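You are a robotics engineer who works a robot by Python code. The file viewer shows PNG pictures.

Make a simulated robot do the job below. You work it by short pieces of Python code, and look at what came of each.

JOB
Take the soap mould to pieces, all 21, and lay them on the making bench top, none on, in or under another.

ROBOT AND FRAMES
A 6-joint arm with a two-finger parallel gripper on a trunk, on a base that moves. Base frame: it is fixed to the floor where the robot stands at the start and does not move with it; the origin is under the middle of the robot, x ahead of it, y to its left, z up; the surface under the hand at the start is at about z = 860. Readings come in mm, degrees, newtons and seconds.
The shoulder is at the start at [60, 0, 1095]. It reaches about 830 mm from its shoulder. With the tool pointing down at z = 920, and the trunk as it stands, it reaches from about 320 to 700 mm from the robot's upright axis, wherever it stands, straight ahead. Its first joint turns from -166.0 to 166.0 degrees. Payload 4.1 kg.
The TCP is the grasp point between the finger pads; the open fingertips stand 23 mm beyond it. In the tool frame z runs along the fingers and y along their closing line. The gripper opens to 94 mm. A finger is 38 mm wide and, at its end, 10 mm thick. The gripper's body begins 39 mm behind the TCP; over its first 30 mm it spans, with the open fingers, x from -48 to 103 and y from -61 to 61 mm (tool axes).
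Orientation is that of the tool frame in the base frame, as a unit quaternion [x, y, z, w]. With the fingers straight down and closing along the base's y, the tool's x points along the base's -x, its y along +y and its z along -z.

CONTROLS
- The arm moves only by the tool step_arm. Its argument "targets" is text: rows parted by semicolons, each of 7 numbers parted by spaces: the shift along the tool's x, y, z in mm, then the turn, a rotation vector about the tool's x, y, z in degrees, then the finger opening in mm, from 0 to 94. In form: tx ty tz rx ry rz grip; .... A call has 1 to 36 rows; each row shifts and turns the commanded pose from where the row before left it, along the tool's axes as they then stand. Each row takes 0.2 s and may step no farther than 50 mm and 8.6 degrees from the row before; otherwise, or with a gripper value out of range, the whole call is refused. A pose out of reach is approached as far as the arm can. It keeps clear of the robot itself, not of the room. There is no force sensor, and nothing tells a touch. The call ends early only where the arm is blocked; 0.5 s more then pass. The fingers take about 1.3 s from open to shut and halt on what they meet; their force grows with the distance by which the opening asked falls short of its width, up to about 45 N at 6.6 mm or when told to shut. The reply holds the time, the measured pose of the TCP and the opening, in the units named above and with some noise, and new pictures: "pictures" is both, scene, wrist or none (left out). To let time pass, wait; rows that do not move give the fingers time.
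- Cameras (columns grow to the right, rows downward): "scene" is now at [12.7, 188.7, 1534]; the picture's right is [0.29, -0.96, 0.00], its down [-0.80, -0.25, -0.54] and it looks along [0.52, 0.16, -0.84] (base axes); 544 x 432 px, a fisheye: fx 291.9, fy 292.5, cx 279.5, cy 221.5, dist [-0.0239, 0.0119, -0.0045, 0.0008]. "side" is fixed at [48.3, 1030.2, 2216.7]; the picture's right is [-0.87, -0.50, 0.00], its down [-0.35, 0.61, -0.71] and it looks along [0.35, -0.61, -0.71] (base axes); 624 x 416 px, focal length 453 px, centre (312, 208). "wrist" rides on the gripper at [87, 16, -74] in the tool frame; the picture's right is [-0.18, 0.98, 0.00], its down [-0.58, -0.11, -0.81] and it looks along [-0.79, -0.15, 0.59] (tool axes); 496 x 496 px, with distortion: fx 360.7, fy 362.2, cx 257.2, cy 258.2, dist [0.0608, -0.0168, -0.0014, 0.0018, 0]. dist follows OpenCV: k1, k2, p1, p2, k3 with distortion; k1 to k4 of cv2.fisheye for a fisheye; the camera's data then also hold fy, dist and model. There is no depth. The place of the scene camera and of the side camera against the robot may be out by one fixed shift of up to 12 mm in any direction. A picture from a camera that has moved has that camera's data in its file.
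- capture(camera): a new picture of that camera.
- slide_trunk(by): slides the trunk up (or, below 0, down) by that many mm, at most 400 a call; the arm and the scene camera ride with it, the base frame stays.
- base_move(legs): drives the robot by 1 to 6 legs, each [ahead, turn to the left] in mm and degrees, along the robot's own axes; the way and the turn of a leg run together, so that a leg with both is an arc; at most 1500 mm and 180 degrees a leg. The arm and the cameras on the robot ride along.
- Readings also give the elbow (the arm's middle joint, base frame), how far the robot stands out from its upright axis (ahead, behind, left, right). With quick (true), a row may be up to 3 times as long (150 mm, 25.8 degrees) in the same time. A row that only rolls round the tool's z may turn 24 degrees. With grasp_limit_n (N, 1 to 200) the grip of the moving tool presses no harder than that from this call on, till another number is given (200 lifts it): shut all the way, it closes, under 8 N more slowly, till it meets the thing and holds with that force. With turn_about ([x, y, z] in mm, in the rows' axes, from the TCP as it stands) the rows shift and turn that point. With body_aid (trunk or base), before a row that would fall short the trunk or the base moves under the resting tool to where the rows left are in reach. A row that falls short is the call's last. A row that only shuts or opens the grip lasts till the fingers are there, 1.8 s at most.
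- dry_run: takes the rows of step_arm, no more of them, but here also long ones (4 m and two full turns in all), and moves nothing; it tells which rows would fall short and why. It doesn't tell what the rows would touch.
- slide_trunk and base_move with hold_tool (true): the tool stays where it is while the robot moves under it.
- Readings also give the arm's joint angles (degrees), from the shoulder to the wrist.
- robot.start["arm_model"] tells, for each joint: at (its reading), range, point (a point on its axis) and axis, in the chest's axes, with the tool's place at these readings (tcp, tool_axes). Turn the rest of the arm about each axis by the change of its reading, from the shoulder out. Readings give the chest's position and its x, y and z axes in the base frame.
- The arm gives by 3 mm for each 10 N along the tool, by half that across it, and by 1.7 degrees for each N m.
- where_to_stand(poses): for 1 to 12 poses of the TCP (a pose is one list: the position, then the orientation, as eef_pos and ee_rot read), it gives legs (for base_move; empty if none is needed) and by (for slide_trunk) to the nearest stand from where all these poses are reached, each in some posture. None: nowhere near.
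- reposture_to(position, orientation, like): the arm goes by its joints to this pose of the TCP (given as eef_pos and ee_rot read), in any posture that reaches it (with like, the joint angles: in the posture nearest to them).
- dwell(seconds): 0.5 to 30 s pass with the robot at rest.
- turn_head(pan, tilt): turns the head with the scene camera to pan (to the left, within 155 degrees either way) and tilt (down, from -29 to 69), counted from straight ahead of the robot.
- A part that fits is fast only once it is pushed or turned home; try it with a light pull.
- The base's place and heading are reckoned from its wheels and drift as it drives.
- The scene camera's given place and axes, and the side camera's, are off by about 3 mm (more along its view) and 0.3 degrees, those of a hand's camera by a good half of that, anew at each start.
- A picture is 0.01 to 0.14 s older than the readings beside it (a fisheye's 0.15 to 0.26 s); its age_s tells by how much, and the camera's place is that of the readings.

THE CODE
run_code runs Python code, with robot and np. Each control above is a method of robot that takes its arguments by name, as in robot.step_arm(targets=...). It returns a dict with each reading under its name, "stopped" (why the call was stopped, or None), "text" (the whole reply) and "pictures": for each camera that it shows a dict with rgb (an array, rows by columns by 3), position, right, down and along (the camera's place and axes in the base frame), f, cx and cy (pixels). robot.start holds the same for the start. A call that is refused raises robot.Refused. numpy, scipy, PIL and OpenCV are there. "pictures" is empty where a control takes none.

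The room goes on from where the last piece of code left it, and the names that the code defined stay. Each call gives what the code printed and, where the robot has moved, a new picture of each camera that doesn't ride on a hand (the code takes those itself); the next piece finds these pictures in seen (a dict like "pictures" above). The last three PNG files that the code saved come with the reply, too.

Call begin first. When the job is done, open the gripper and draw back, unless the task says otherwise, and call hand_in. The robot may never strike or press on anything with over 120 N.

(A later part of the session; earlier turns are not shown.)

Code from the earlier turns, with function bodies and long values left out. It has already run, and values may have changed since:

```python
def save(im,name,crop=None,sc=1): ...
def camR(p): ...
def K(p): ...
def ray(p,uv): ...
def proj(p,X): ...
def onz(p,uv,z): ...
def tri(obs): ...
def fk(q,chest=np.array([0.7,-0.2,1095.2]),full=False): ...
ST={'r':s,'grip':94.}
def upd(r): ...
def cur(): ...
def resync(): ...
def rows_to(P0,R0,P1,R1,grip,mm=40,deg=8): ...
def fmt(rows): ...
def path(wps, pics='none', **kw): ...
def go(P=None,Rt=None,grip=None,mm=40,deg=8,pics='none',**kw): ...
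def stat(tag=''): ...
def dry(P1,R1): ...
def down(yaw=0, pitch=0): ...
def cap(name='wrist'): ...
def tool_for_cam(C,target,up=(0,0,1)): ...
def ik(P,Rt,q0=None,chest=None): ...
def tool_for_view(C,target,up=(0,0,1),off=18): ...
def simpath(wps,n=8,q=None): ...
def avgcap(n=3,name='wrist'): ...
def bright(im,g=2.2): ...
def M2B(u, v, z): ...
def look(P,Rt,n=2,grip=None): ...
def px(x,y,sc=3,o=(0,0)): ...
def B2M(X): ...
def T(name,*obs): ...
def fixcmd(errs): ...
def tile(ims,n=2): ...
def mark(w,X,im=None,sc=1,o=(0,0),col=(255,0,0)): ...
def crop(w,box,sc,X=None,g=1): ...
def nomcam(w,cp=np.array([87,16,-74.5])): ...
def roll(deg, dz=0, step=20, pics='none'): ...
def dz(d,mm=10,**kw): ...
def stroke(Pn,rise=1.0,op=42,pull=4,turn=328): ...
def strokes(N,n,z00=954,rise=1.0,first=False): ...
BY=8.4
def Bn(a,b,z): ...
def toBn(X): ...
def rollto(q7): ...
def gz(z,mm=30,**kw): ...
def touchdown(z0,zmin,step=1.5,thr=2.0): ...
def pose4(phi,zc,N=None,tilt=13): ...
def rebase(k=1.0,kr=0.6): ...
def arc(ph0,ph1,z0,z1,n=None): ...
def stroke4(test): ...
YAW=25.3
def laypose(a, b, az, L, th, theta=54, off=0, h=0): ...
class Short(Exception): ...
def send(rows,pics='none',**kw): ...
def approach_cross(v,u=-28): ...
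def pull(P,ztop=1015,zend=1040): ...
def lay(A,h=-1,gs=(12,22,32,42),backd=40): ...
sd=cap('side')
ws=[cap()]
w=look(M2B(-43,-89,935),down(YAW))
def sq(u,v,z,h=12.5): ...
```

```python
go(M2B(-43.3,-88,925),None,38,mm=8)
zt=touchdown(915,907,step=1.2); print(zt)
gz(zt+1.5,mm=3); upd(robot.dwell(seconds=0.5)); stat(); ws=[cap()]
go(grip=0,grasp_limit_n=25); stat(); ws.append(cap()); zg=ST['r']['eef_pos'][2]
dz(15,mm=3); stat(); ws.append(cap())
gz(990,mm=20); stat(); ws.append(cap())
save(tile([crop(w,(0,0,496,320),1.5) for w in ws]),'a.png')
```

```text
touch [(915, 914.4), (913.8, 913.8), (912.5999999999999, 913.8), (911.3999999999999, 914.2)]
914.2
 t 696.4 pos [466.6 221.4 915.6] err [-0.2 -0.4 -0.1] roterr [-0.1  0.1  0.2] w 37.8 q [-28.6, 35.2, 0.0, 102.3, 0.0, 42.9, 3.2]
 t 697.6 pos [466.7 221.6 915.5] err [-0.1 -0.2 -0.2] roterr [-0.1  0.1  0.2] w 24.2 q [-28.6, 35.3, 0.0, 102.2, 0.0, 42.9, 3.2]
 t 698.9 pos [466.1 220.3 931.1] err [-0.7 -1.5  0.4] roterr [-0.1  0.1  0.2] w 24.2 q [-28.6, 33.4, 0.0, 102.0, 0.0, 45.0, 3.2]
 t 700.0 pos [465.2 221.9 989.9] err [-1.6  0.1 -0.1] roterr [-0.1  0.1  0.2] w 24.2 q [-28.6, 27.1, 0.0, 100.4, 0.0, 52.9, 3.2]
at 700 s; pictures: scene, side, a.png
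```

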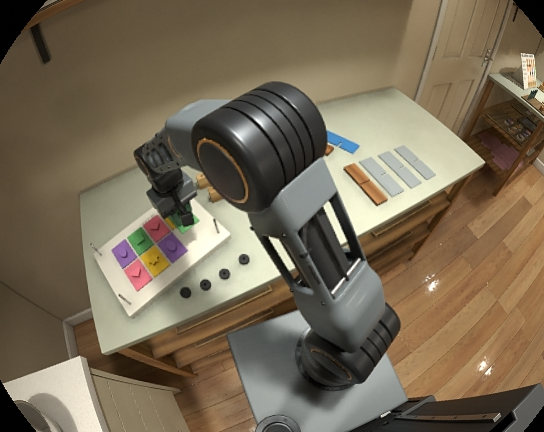

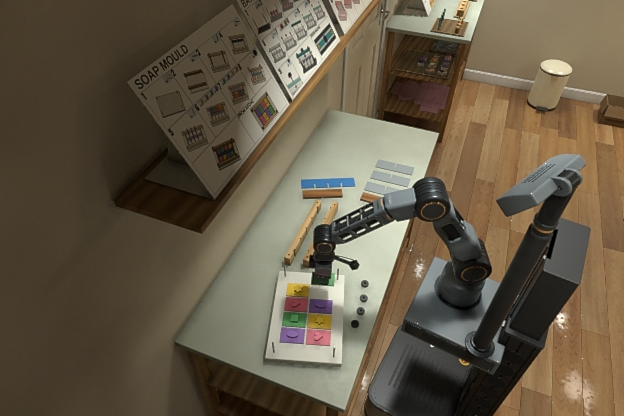

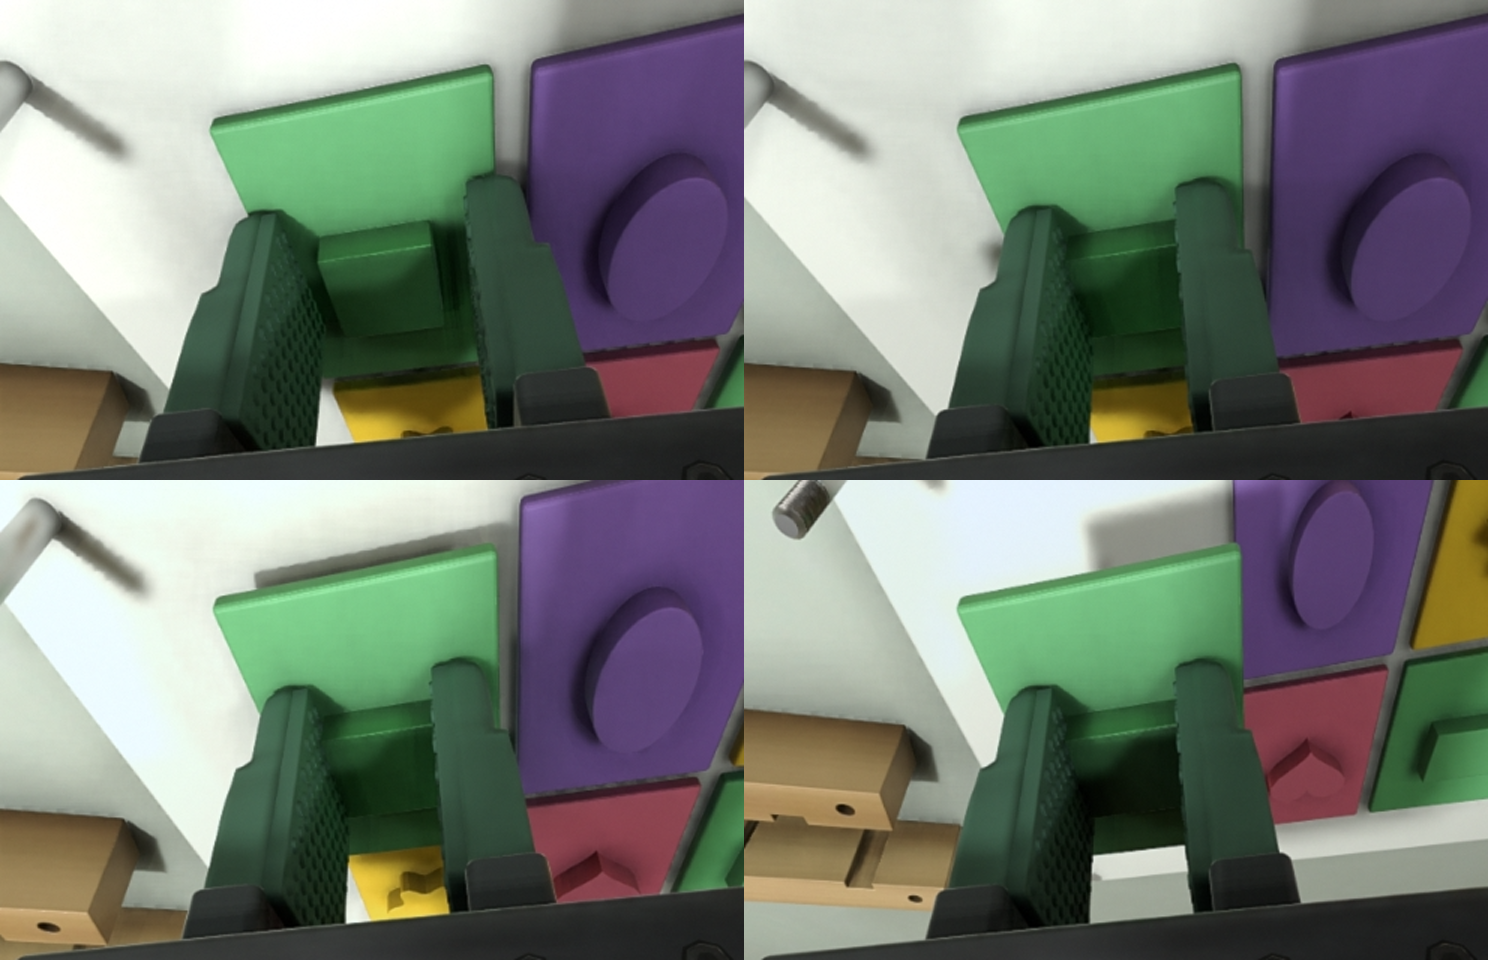

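```python
slots=[(205,-250),(95,-250),(205,-160),(95,-160),(205,-70),(95,-70),(205,20),(95,20)]
def place_tile(slot,zg,dyaw=0,op=None):
    a,b=slot
    go(Bn(190,60,995),down(BY+dyaw),mm=30); go(Bn(a,b,985),mm=30); gz(915,mm=20)
    zc=zg-26
    gz(zc+8); rebase(0.8); gz(zc+2.5,mm=4); gz(zc-1,mm=1.5); upd(robot.dwell(seconds=0.5)); stat('down'); ws=[cap()]
    go(grip=op or ST['r']['width']+12); upd(robot.dwell(seconds=0.5)); stat('open'); ws.append(cap())
    gz(zc+20,mm=8); ws.append(cap()); gz(995)
    return ws
def pick_tile(u,v,dyaw=0,op=40):
    go(Bn(190,60,995),down(BY+dyaw),op)
    go(M2B(u,v,995),down(YAW+dyaw)); gz(935); rebase(0.7); go(M2B(u,v,922),mm=8); rebase(0.5)
    go(M2B(u,v,915.5),mm=4); upd(robot.dwell(seconds=0.5)); ws=[cap()]
    go(grip=0); zg=ST['r']['eef_pos'][2]; stat('gripped'); ws.append(cap())
    dz(15,mm=3); gz(995,mm=20); stat('up'); ws.append(cap())
    return zg,ws
def show(ws,name='a.png'): save(tile([crop(w_,(0,0,496,320),1.05) for w_ in ws],3),name)
ws=place_tile(slots[0],zg)
zg,w2=pick_tile(-43,-29,0,36); show(ws+w2)
```

```text
down t 708.2 pos [ 536.9 -218.6  890. ] err [-0.8 -0.8  1.5] roterr [ 0.   0.  -0.1] w 24.2 q [24.5, 46.9, 0.0, 85.9, -0.1, 47.2, -32.8]
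open t 709.5 pos [ 536.9 -218.6  889.9] err [-0.8 -0.8  1.4] roterr [ 0.   0.  -0.1] w 36.2 q [24.5, 46.9, 0.0, 85.9, -0.1, 47.2, -32.8]
gripped t 720.1 pos [443.5 277.2 914.3] err [ 1.6  1.1 -1.2] roterr [0. 0. 0.] w 21.1 q [-35.9, 36.4, 0.0, 100.2, 0.0, 43.4, 10.4]
up t 722.6 pos [442.6 277.3 994.7] err [ 0.7  1.2 -0.3] roterr [0. 0. 0.] w 21.1 q [-35.9, 28.0, 0.0, 98.1, 0.0, 53.8, 10.5]
at 723 s; pictures: scene, side, a.png
```

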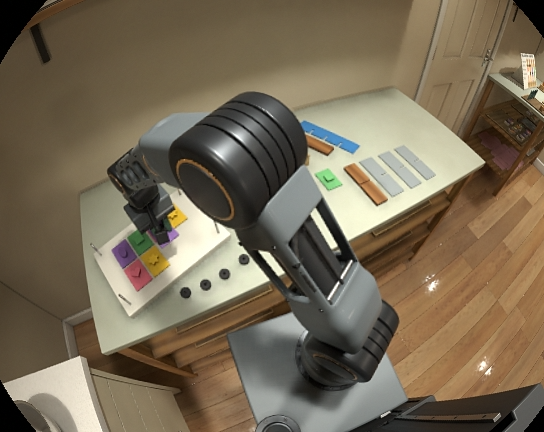

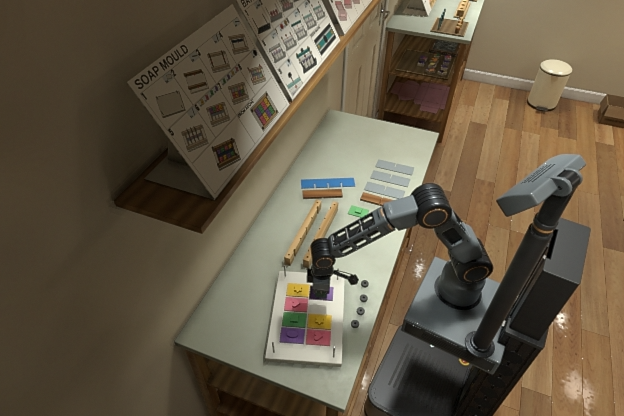

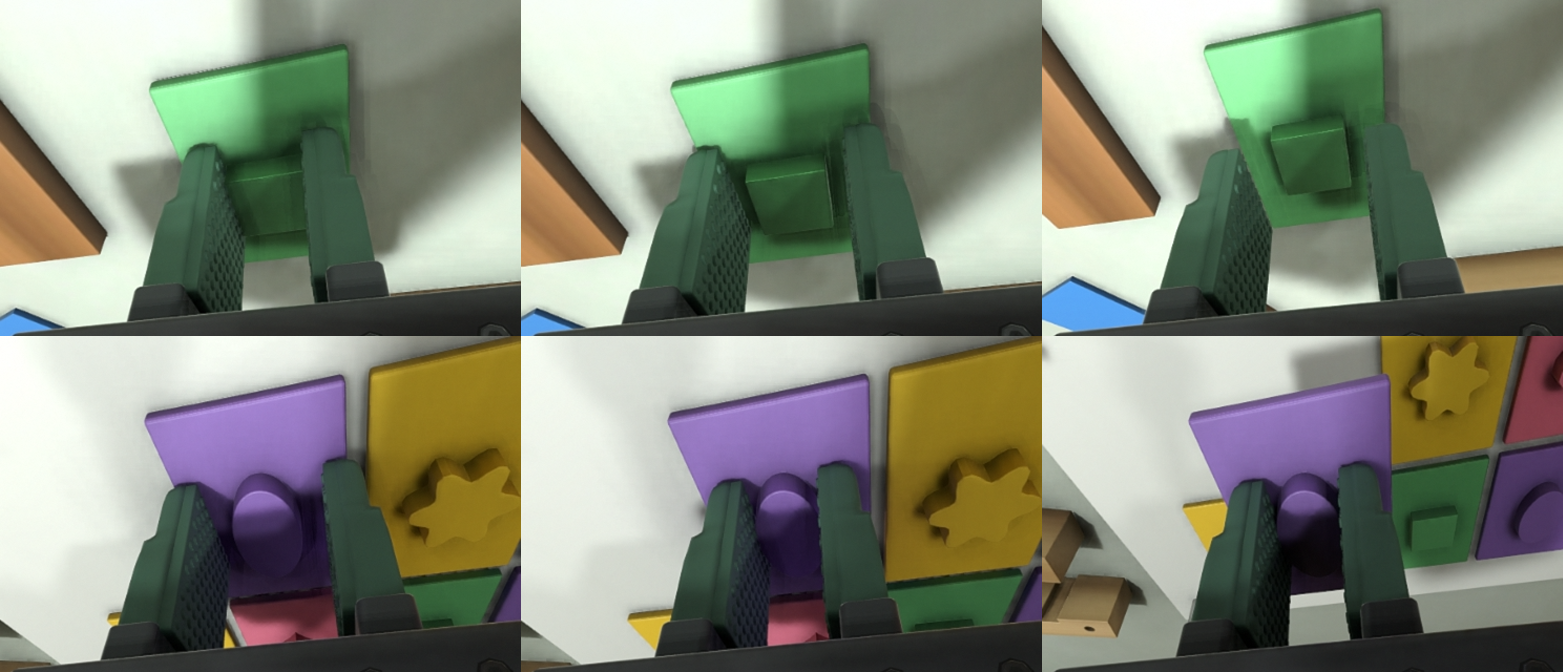

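```python
ws=place_tile(slots[1],zg)
zg,w2=pick_tile(-43,29.5,90,42); show(ws+w2)
```

```text
down t 731.3 pos [ 429.  -234.2  888.5] err [ 0.1 -0.7  1.2] roterr [-0.1 -0.3  0.1] w 21.1 q [32.3, 35.1, 0.0, 108.8, 0.2, 35.9, -40.9]
open t 732.6 pos [ 430.4 -233.2  887.6] err [1.5 0.3 0.3] roterr [ 0.  -0.  -0.4] w 33.0 q [32.3, 35.2, 0.0, 108.8, 0.1, 35.8, -40.5]
gripped t 744.8 pos [416.6 329.  915.7] err [-0.3 -0.   0.2] roterr [ 0.  -0.  -0.1] w 26.5 q [-42.7, 38.1, 0.0, 97.0, 0.0, 44.7, -72.4]
up t 747.6 pos [417.3 329.8 994.3] err [ 0.4  0.8 -0.7] roterr [-0.  -0.1 -0.1] w 26.5 q [-42.7, 29.9, 0.0, 94.9, 0.0, 55.0, -72.4]
at 748 s; pictures: scene, side, a.png
```

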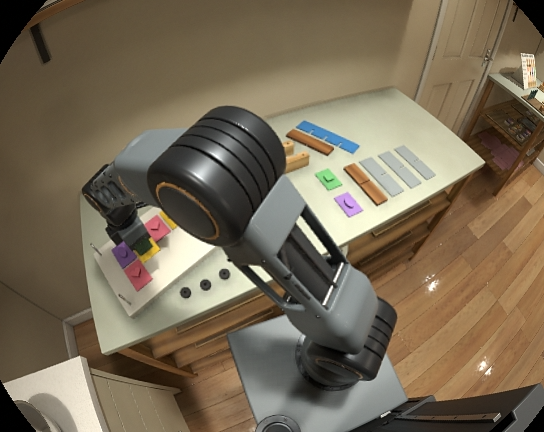

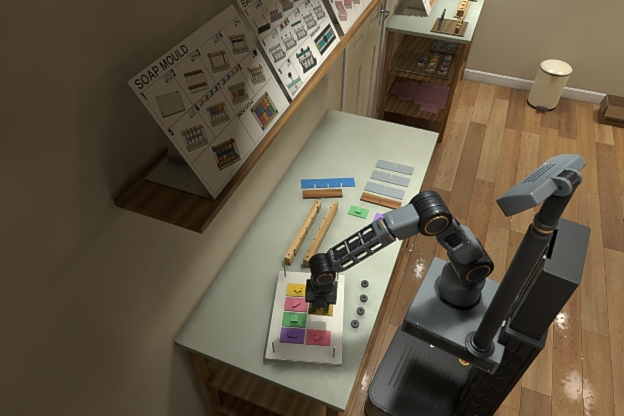

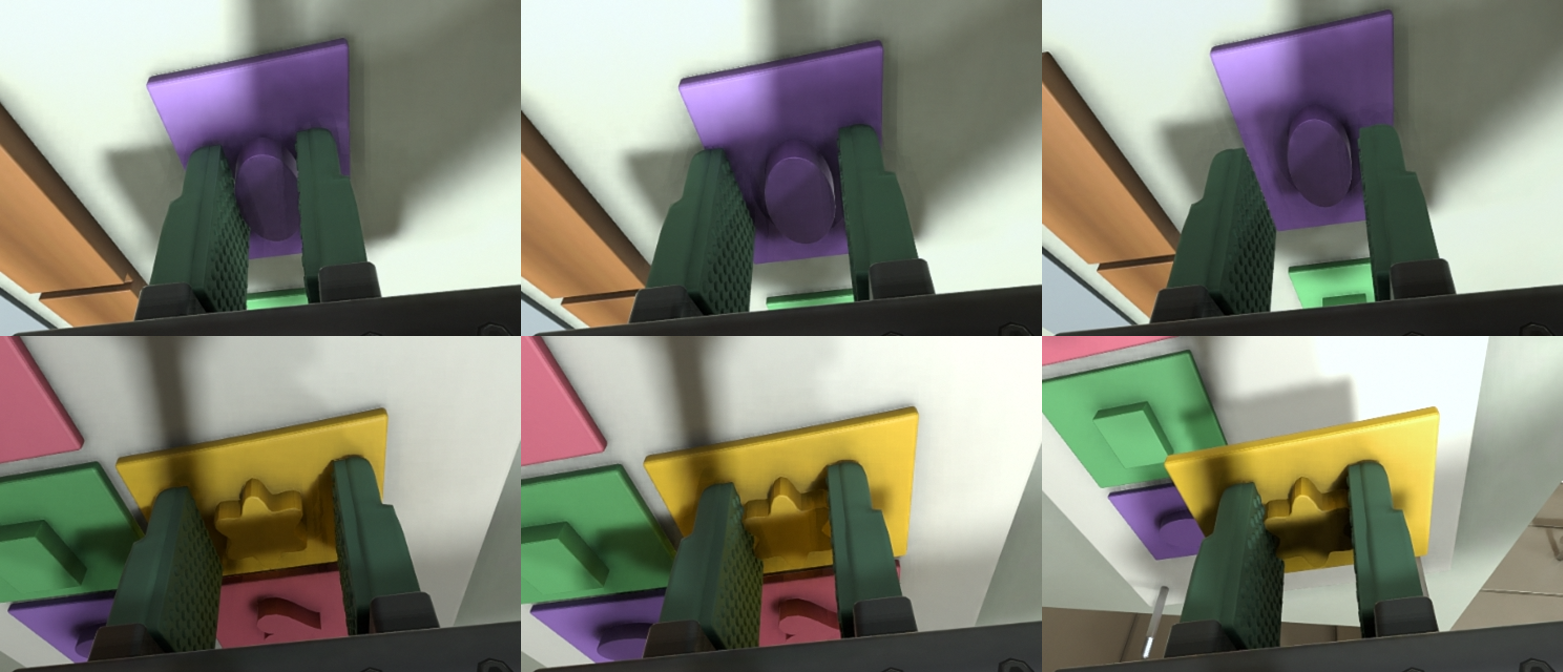

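```python
ws=place_tile(slots[2],zg,90)
zg,w2=pick_tile(-43,87.5,90,44); show(ws+w2)
```

```text
down t 756.3 pos [ 527.1 -129.2  888.6] err [ 1.8 -0.1 -0.1] roterr [-0.   0.1  0.1] w 26.5 q [15.4, 41.1, 0.0, 97.2, -0.1, 41.9, -113.8]
open t 757.6 pos [ 527.1 -129.1  888.6] err [ 1.8  0.  -0.1] roterr [-0.   0.1  0.1] w 38.7 q [15.4, 41.1, 0.0, 97.2, -0.1, 41.9, -113.8]
gripped t 768.9 pos [393.7 382.9 914.1] err [ 1.6  1.4 -1.4] roterr [-0.1  0.  -0.2] w 26.2 q [-49.0, 41.4, 0.0, 91.0, -0.5, 47.5, -65.8]
up t 771.6 pos [394.3 382.6 994.3] err [ 2.2  1.1 -0.7] roterr [-0.  -0.1 -0.2] w 26.2 q [-49.0, 33.6, 0.0, 89.0, -0.5, 57.3, -66.0]
at 772 s; pictures: scene, side, a.png
```

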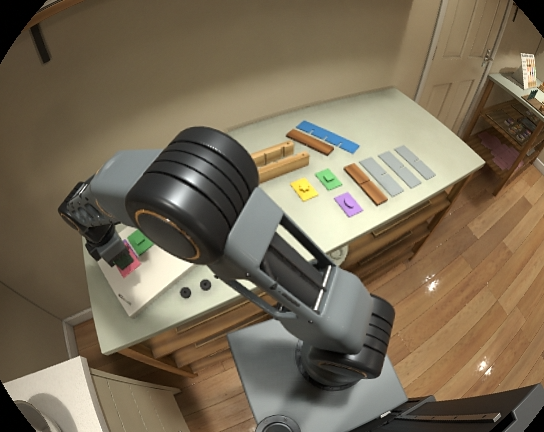

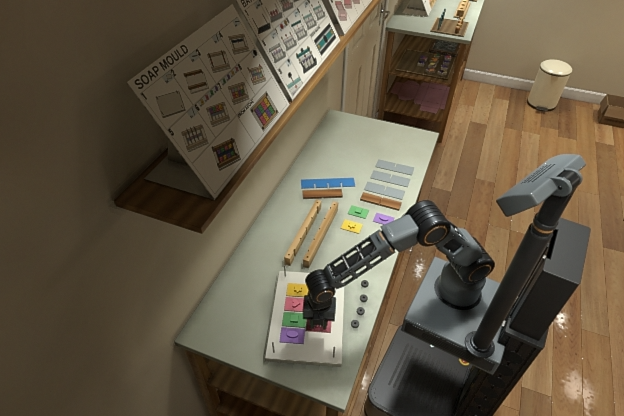

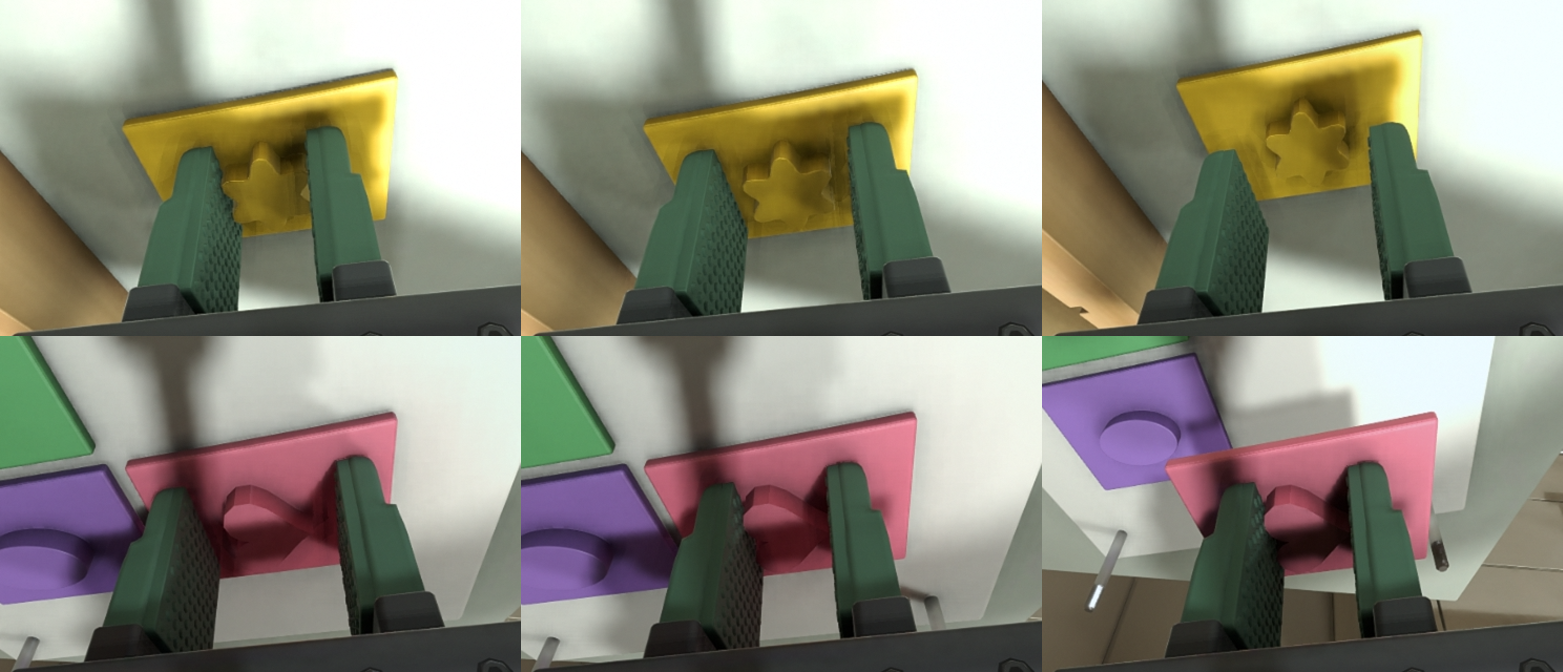

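```python
ws=place_tile(slots[3],zg,90)
zg,w2=pick_tile(42,-88,90,42); show(ws+w2,'a.png')
assert 24<ST['r']['width']<29
ws=place_tile(slots[4],zg,90)
zg,w2=pick_tile(41.5,-29,90,44); show(ws+w2,'b.png')
```

```text
down t 780.8 pos [ 416.3 -145.1  888.9] err [-1.6  0.2  1.8] roterr [-0.1 -0.2  0. ] w 26.2 q [22.0, 29.0, 0.0, 120.5, 0.0, 30.3, -120.5]
open t 782.0 pos [ 417.7 -144.3  887.4] err [-0.2  1.   0.3] roterr [0.1 0.2 0. ] w 38.4 q [22.0, 29.3, 0.0, 120.2, -0.1, 30.8, -120.4]
gripped t 792.8 pos [542.6 259.4 915.5] err [-1.3  0.3  0. ] roterr [-0.2  0.1 -0. ] w 26.6 q [-28.2, 48.1, 0.0, 78.6, -0.3, 53.4, -86.8]
up t 795.3 pos [543.8 257.8 993.8] err [-0.1 -1.3 -1.2] roterr [-0.1  0.  -0. ] w 26.6 q [-28.1, 41.1, 0.0, 76.3, -0.3, 62.7, -87.0]
down t 803.1 pos [512.1 -41.3 888.9] err [-0.1 -0.4  0.4] roterr [ 0.  -0.1  0.1] w 26.6 q [5.1, 37.3, 0.0, 104.6, -0.1, 38.1, -103.7]
open t 804.3 pos [511.  -40.4 887.2] err [-1.2  0.5 -1.3] roterr [-0.  -0.1  0.1] w 38.5 q [5.1, 37.4, 0.0, 104.7, 0.0, 37.9, -103.7]
gripped t 814.8 pos [517.6 312.  915. ] err [-0.7 -0.3 -0.5] roterr [ 0. -0.  0.] w 26.1 q [-34.3, 48.9, 0.0, 76.9, 0.1, 54.1, -81.2]
up t 817.5 pos [519.2 313.4 996.2] err [0.9 1.1 1.2] roterr [-0.1 -0.1  0. ] w 26.0 q [-34.3, 42.3, 0.0, 73.8, 0.0, 63.8, -81.1]
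at 817 s; pictures: scene, side, a.png, b.png
```

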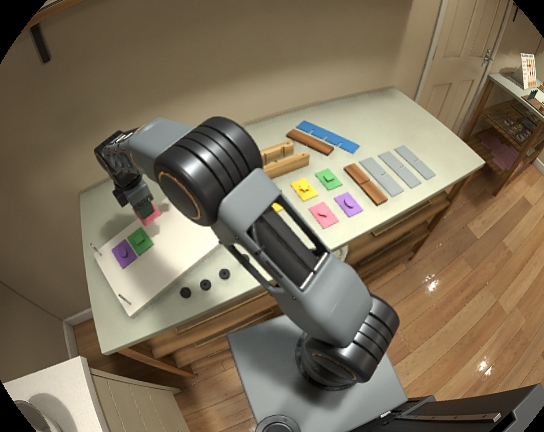

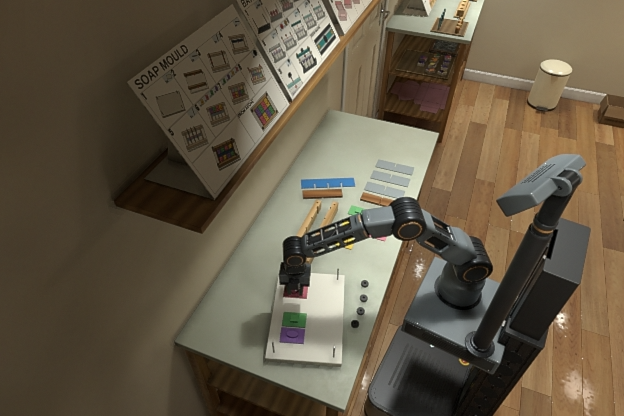

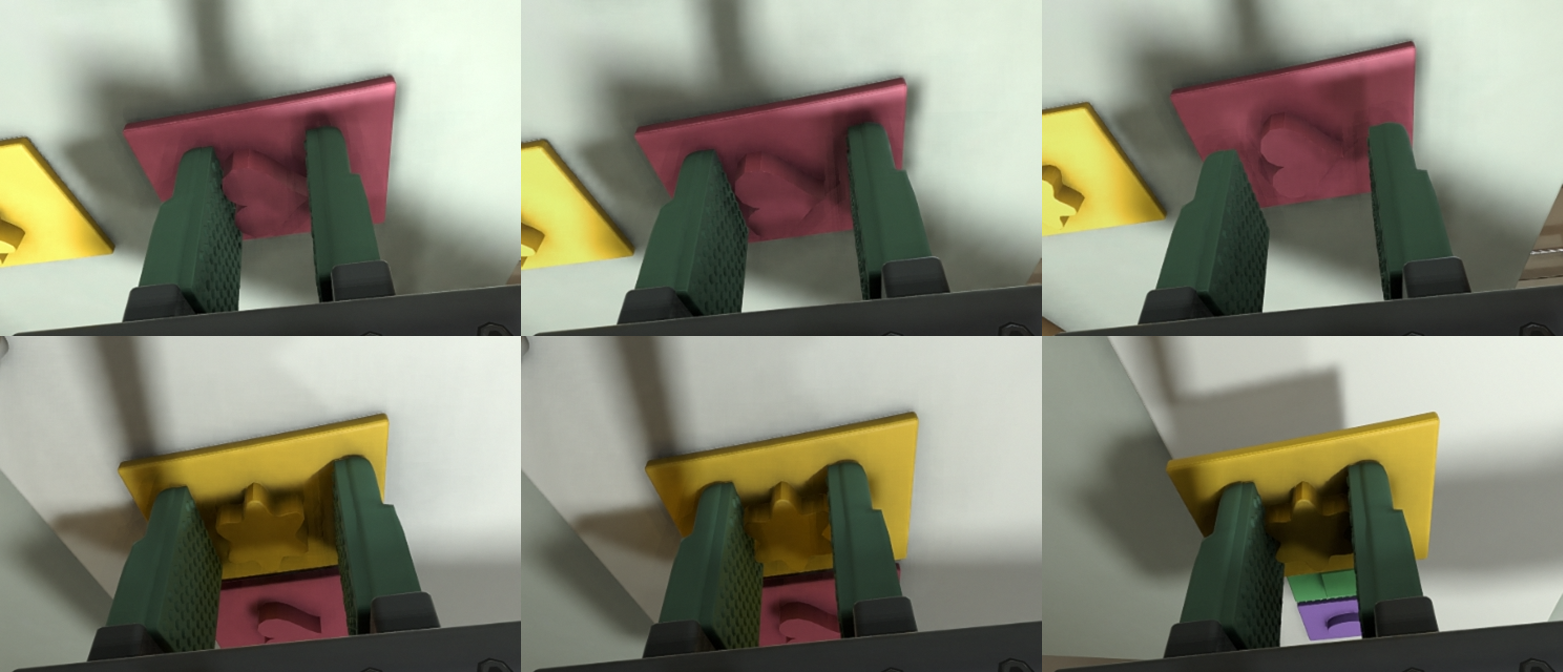

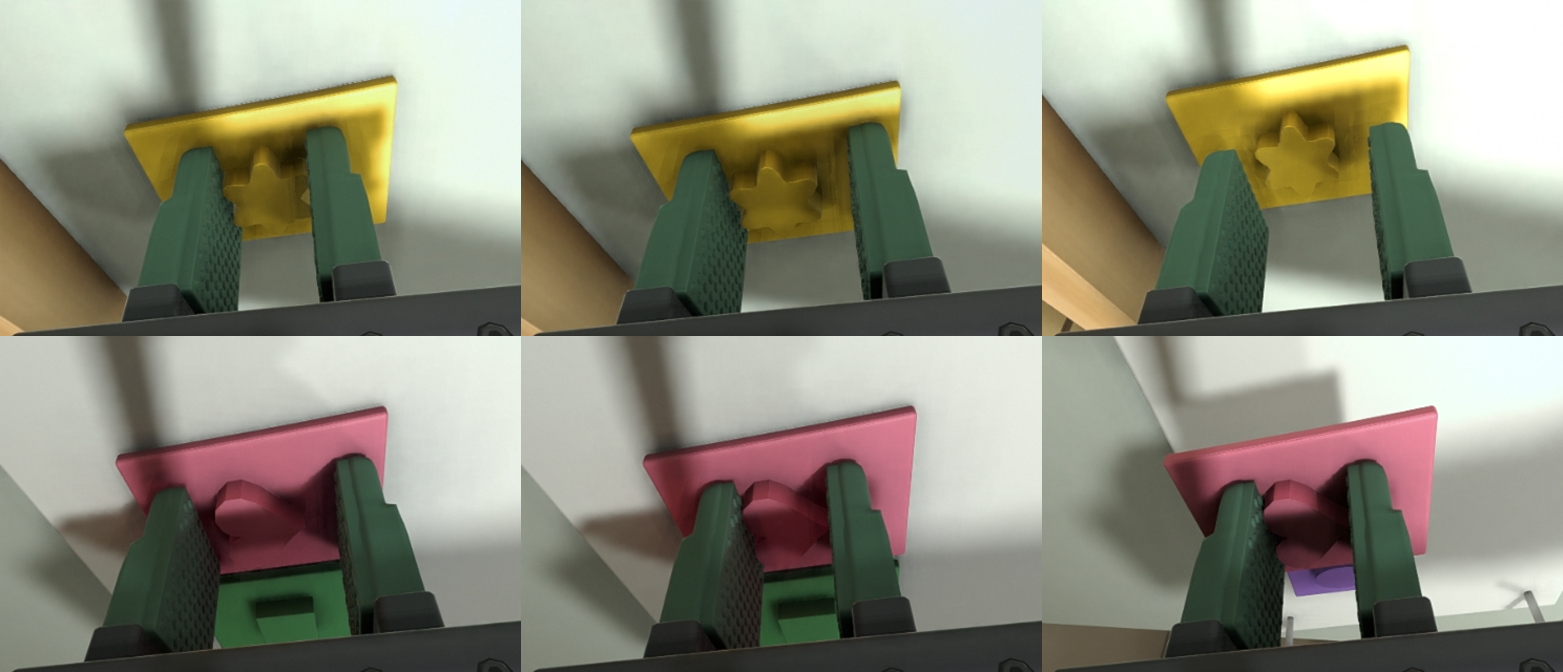

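```python
ws=place_tile(slots[5],zg,90)
zg,w2=pick_tile(42,29.5,0,38); show(ws+w2,'a.png')
assert 22<ST['r']['width']<27
ws=place_tile(slots[6],zg,0)
zg,w2=pick_tile(42,88,0,36); show(ws+w2,'b.png')
```

```text
down t 825.5 pos [402.1 -56.3 890.1] err [ 0.4 -0.1  2.1] roterr [-0.  -0.2 -0.2] w 26.0 q [9.3, 24.5, 0.0, 128.8, 0.0, 26.7, -107.5]
open t 826.8 pos [401.2 -56.6 887.2] err [-0.5 -0.4 -0.8] roterr [-0.  -0.1 -0.2] w 38.3 q [9.3, 24.7, 0.0, 128.8, -0.1, 26.4, -107.5]
gripped t 838.7 pos [493.7 367.1 914.9] err [-0.   1.7 -0.6] roterr [-0.1 -0.  -0.1] w 24.0 q [-40.4, 51.7, 0.0, 71.8, -0.4, 56.7, 15.6]
up t 841.2 pos [492.2 365.7 995. ] err [-1.5  0.3  0. ] roterr [-0.1 -0.  -0.1] w 24.0 q [-40.4, 44.8, 0.0, 69.7, -0.4, 65.7, 15.5]
down t 848.8 pos [499.4  49.6 889.4] err [-0.3 -1.7  1.5] roterr [-0.  -0.   0.2] w 24.0 q [-6.5, 35.9, 0.0, 107.4, 0.5, 36.8, -2.5]
open t 850.1 pos [499.8  52.6 888.5] err [0.1 1.3 0.6] roterr [-0.2 -0.   0.2] w 35.9 q [-6.6, 36.0, 0.0, 107.4, 0.2, 36.7, -2.2]
gripped t 860.5 pos [470.  418.8 916.7] err [1.3 0.6 1.2] roterr [0.1 0.2 0. ] w 21.0 q [-45.6, 54.9, 0.0, 65.5, 0.0, 59.6, 20.3]
up t 863.1 pos [469.2 418.2 995.3] err [ 0.5 -0.   0.3] roterr [ 0.   0.4 -0.1] w 21.4 q [-45.6, 48.7, 0.0, 62.7, 0.1, 68.8, 20.2]
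at 863 s; pictures: scene, side, a.png, b.png
```

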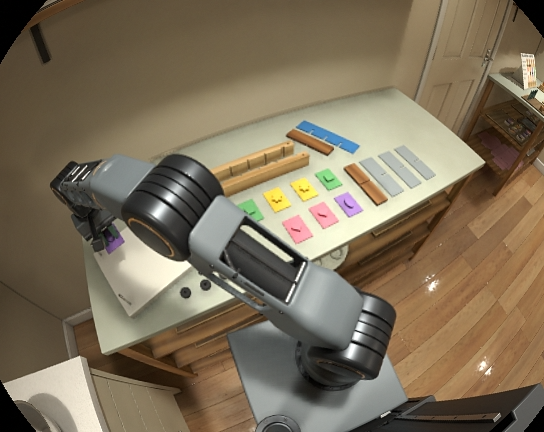

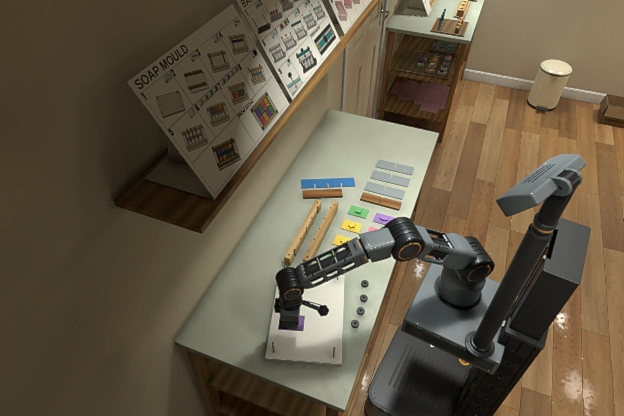

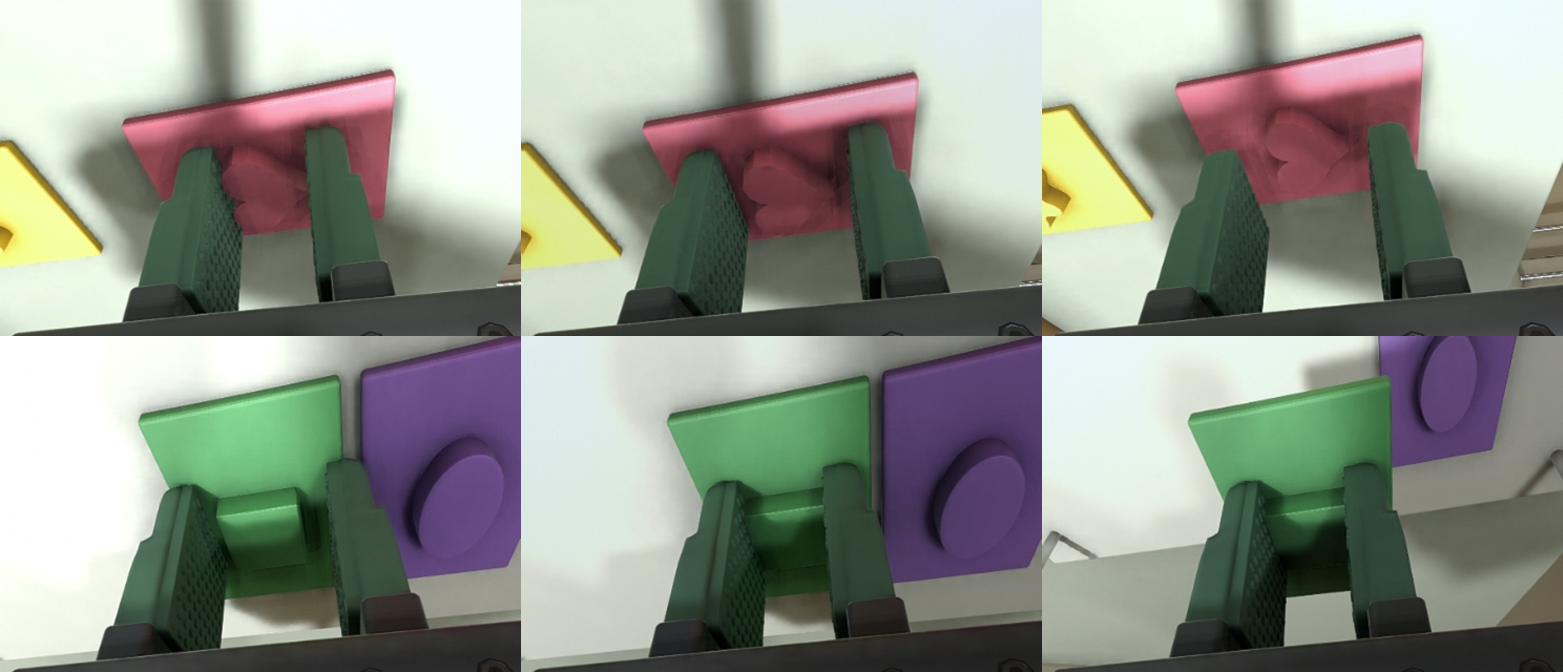

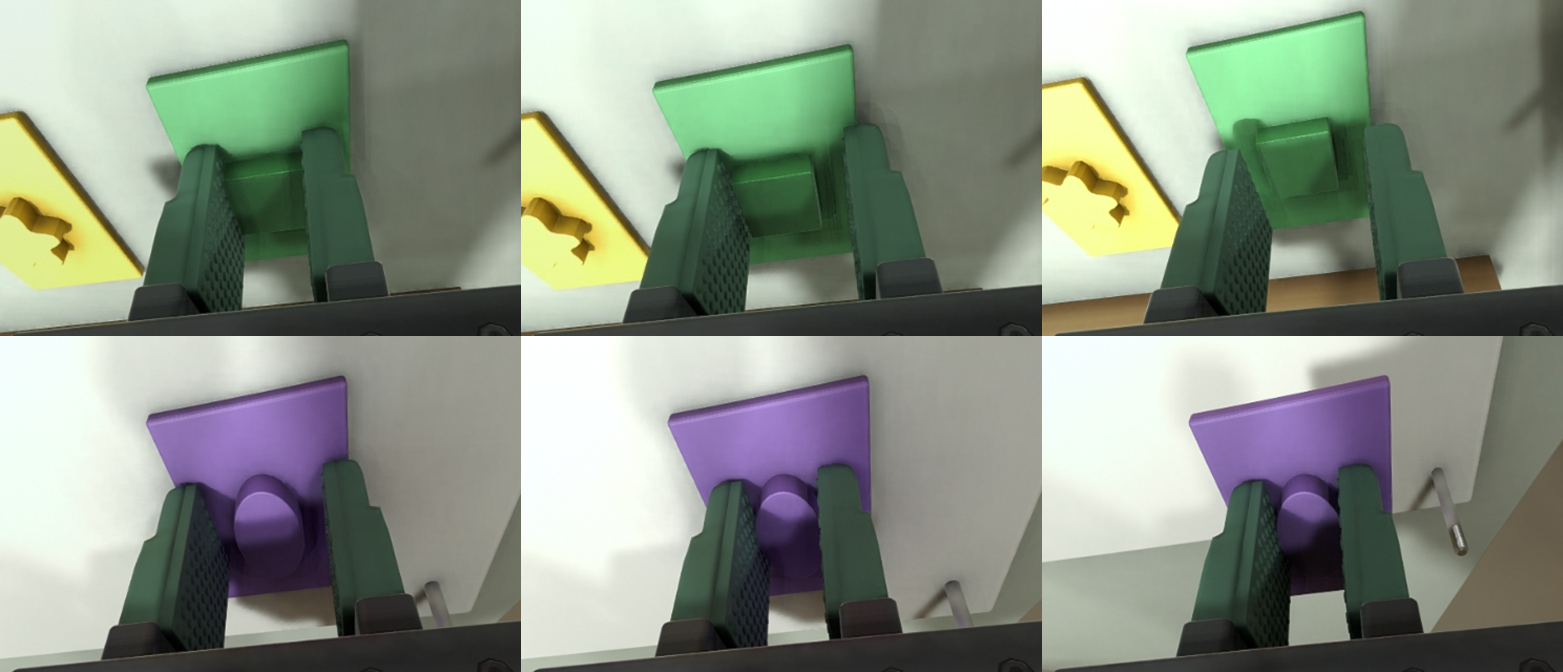

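```python
ws=place_tile((95,18),zg,0)
go(Bn(120,0,1150),down(BY),94)
F=[]
for (a,b,yw) in [(150,120,BY+20),(170,-60,BY),(150,-280,BY-25)]:
    F.append(look(Bn(a,b,1130),down(yw,12),2))
save(tile([crop(w_,(0,0,496,320),1.6) for w_ in F]+[crop(ws[-1],(0,0,496,320),1.6)],2),'a.png')
go(np.array([330,-200,1180.]),down(-20)); go(np.array([230,-300,1180.]),down(-45)); stat()
r=upd(robot.turn_head(pan=0,tilt=55))
sc_=avgcap(3,'scene'); save(crop(sc_,(120,100,544,330),3.5),'b.png')
sd_=avgcap(3,'side'); save(crop(sd_,(230,130,450,385),4.5),'c.png')
```

```text
down t 871.8 pos [390.2  32.8 890.1] err [-0.4  2.   0.4] roterr [ 0.   0.1 -0.1] w 21.4 q [-5.5, 23.0, 0.0, 131.6, 0.3, 25.8, -3.1]
open t 873.0 pos [390.2  32.8 890.1] err [-0.4  2.   0.4] roterr [ 0.   0.1 -0.1] w 33.0 q [-5.5, 23.0, 0.0, 131.6, 0.3, 25.7, -3.1]
 t 885.0 pos [ 229.4 -298.7 1179.2] err [-0.6  1.3 -0.8] roterr [ 0.2 -0.1 -0. ] w 94.0 q [60.6, -5.3, 0.0, 108.2, 0.3, 77.3, -15.6]
at 886 s; pictures: scene, side, a.png, b.png, c.png
```

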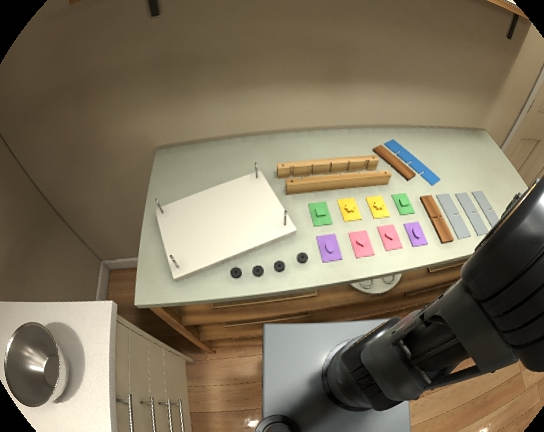

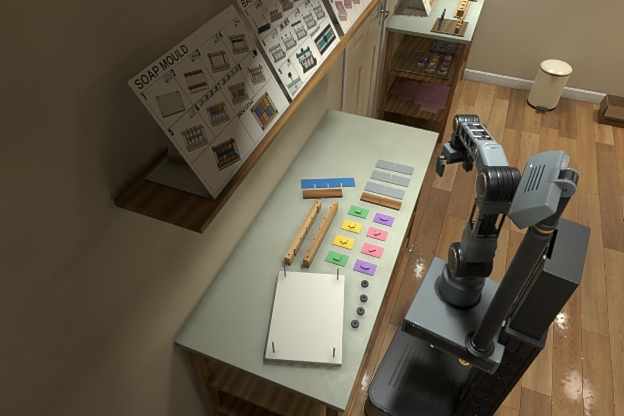

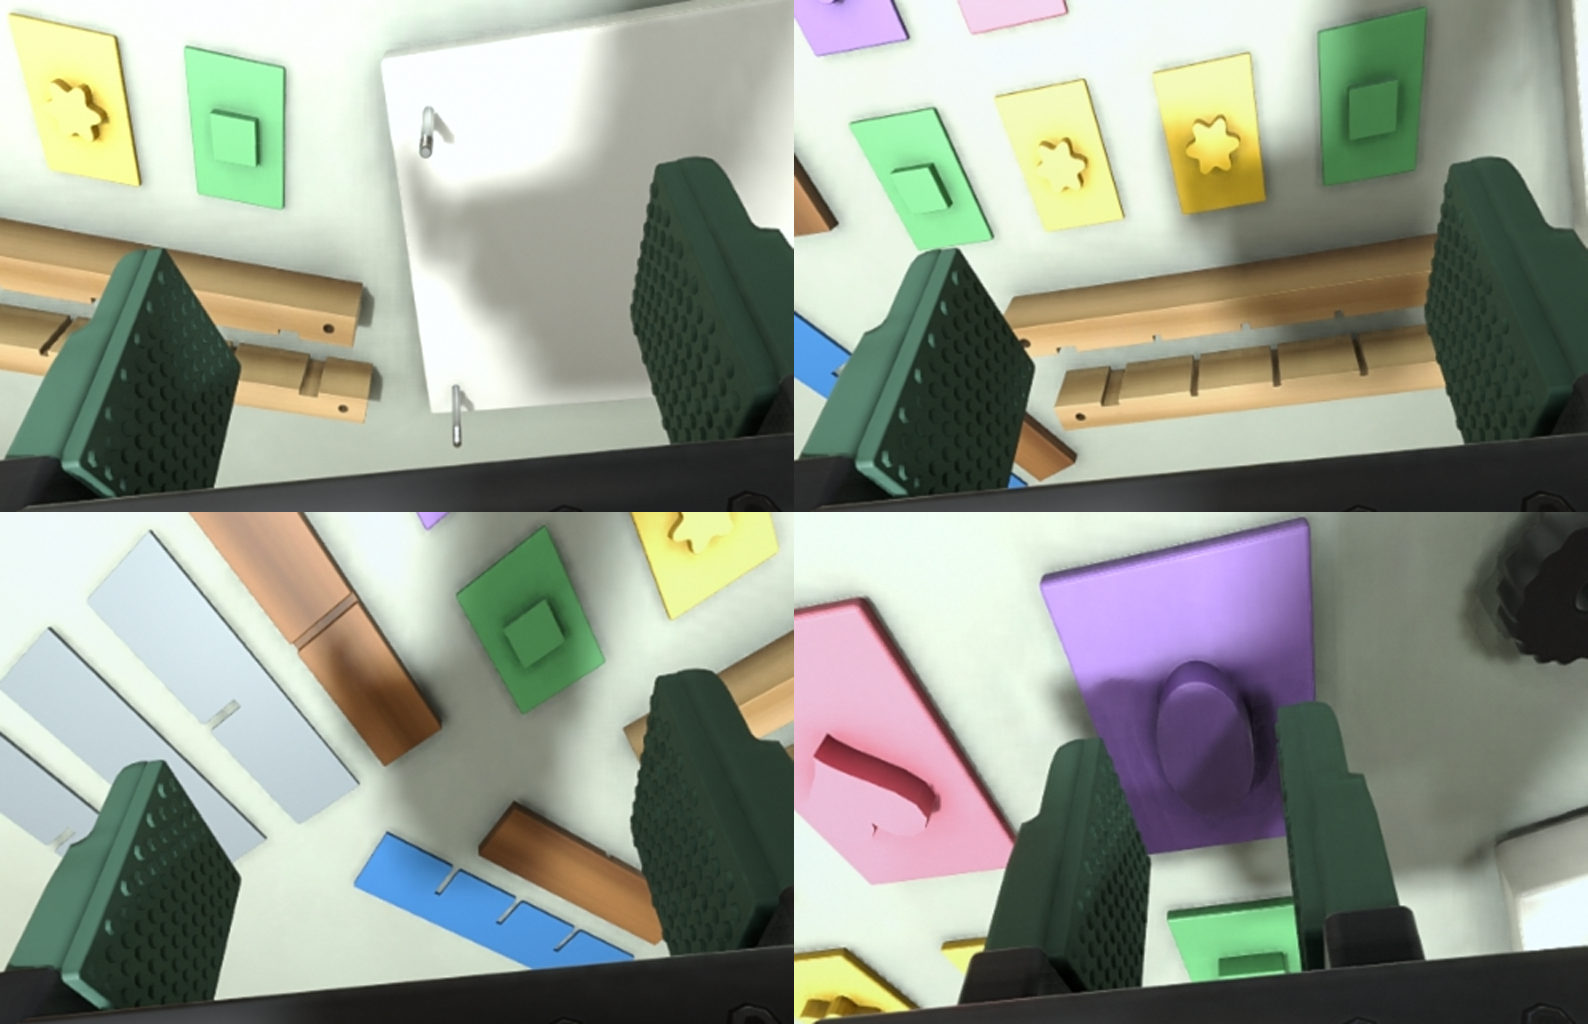

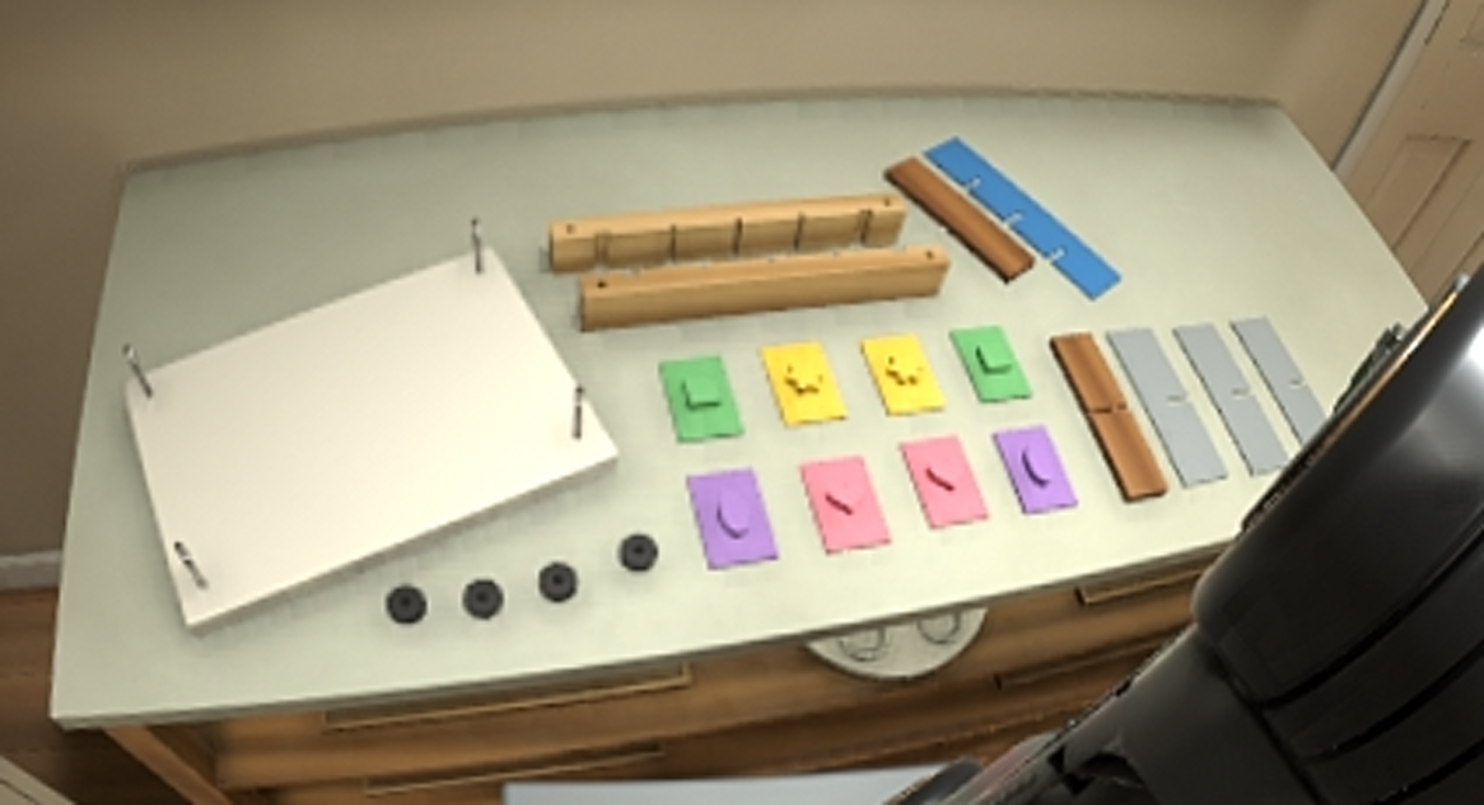

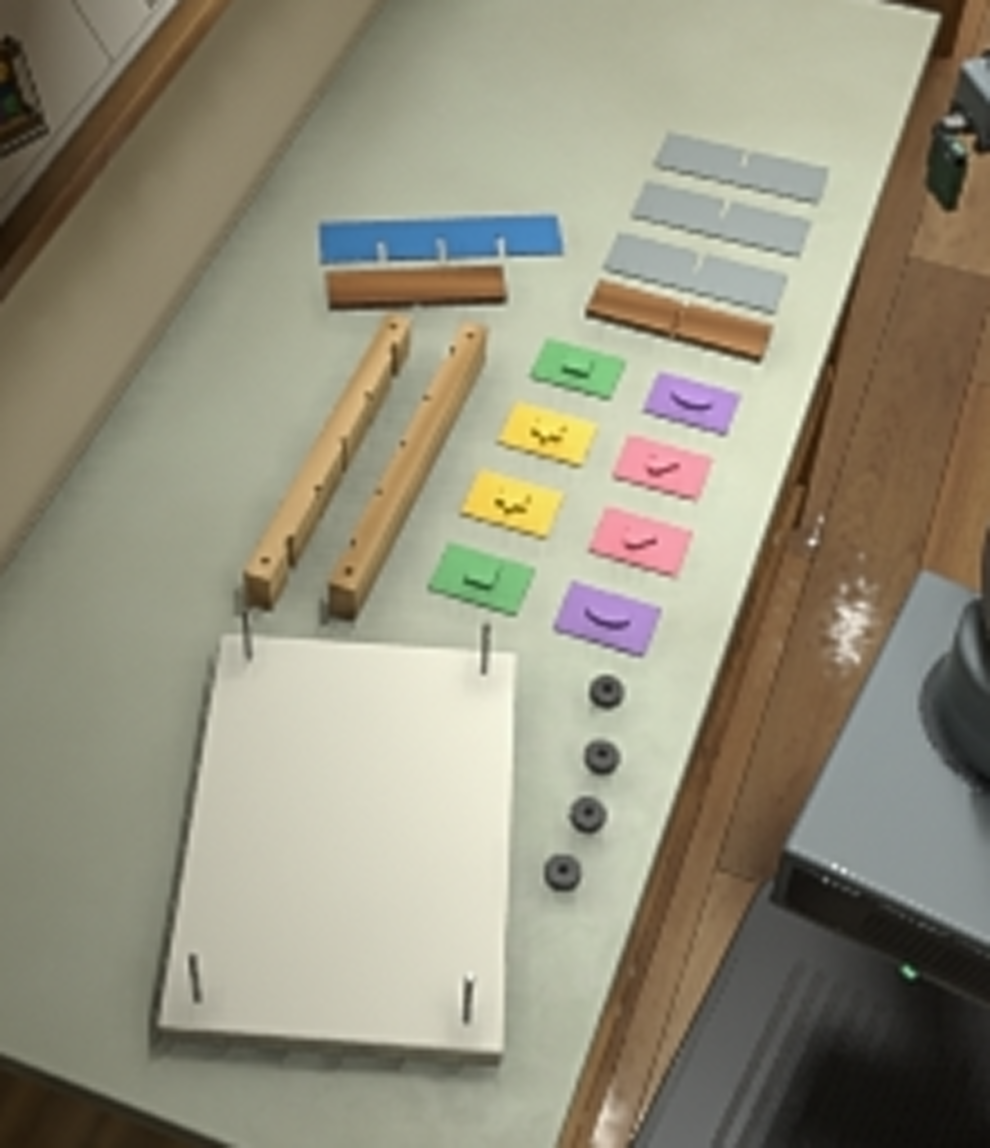

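Request:
hand_in()

```text
Handed in.
```

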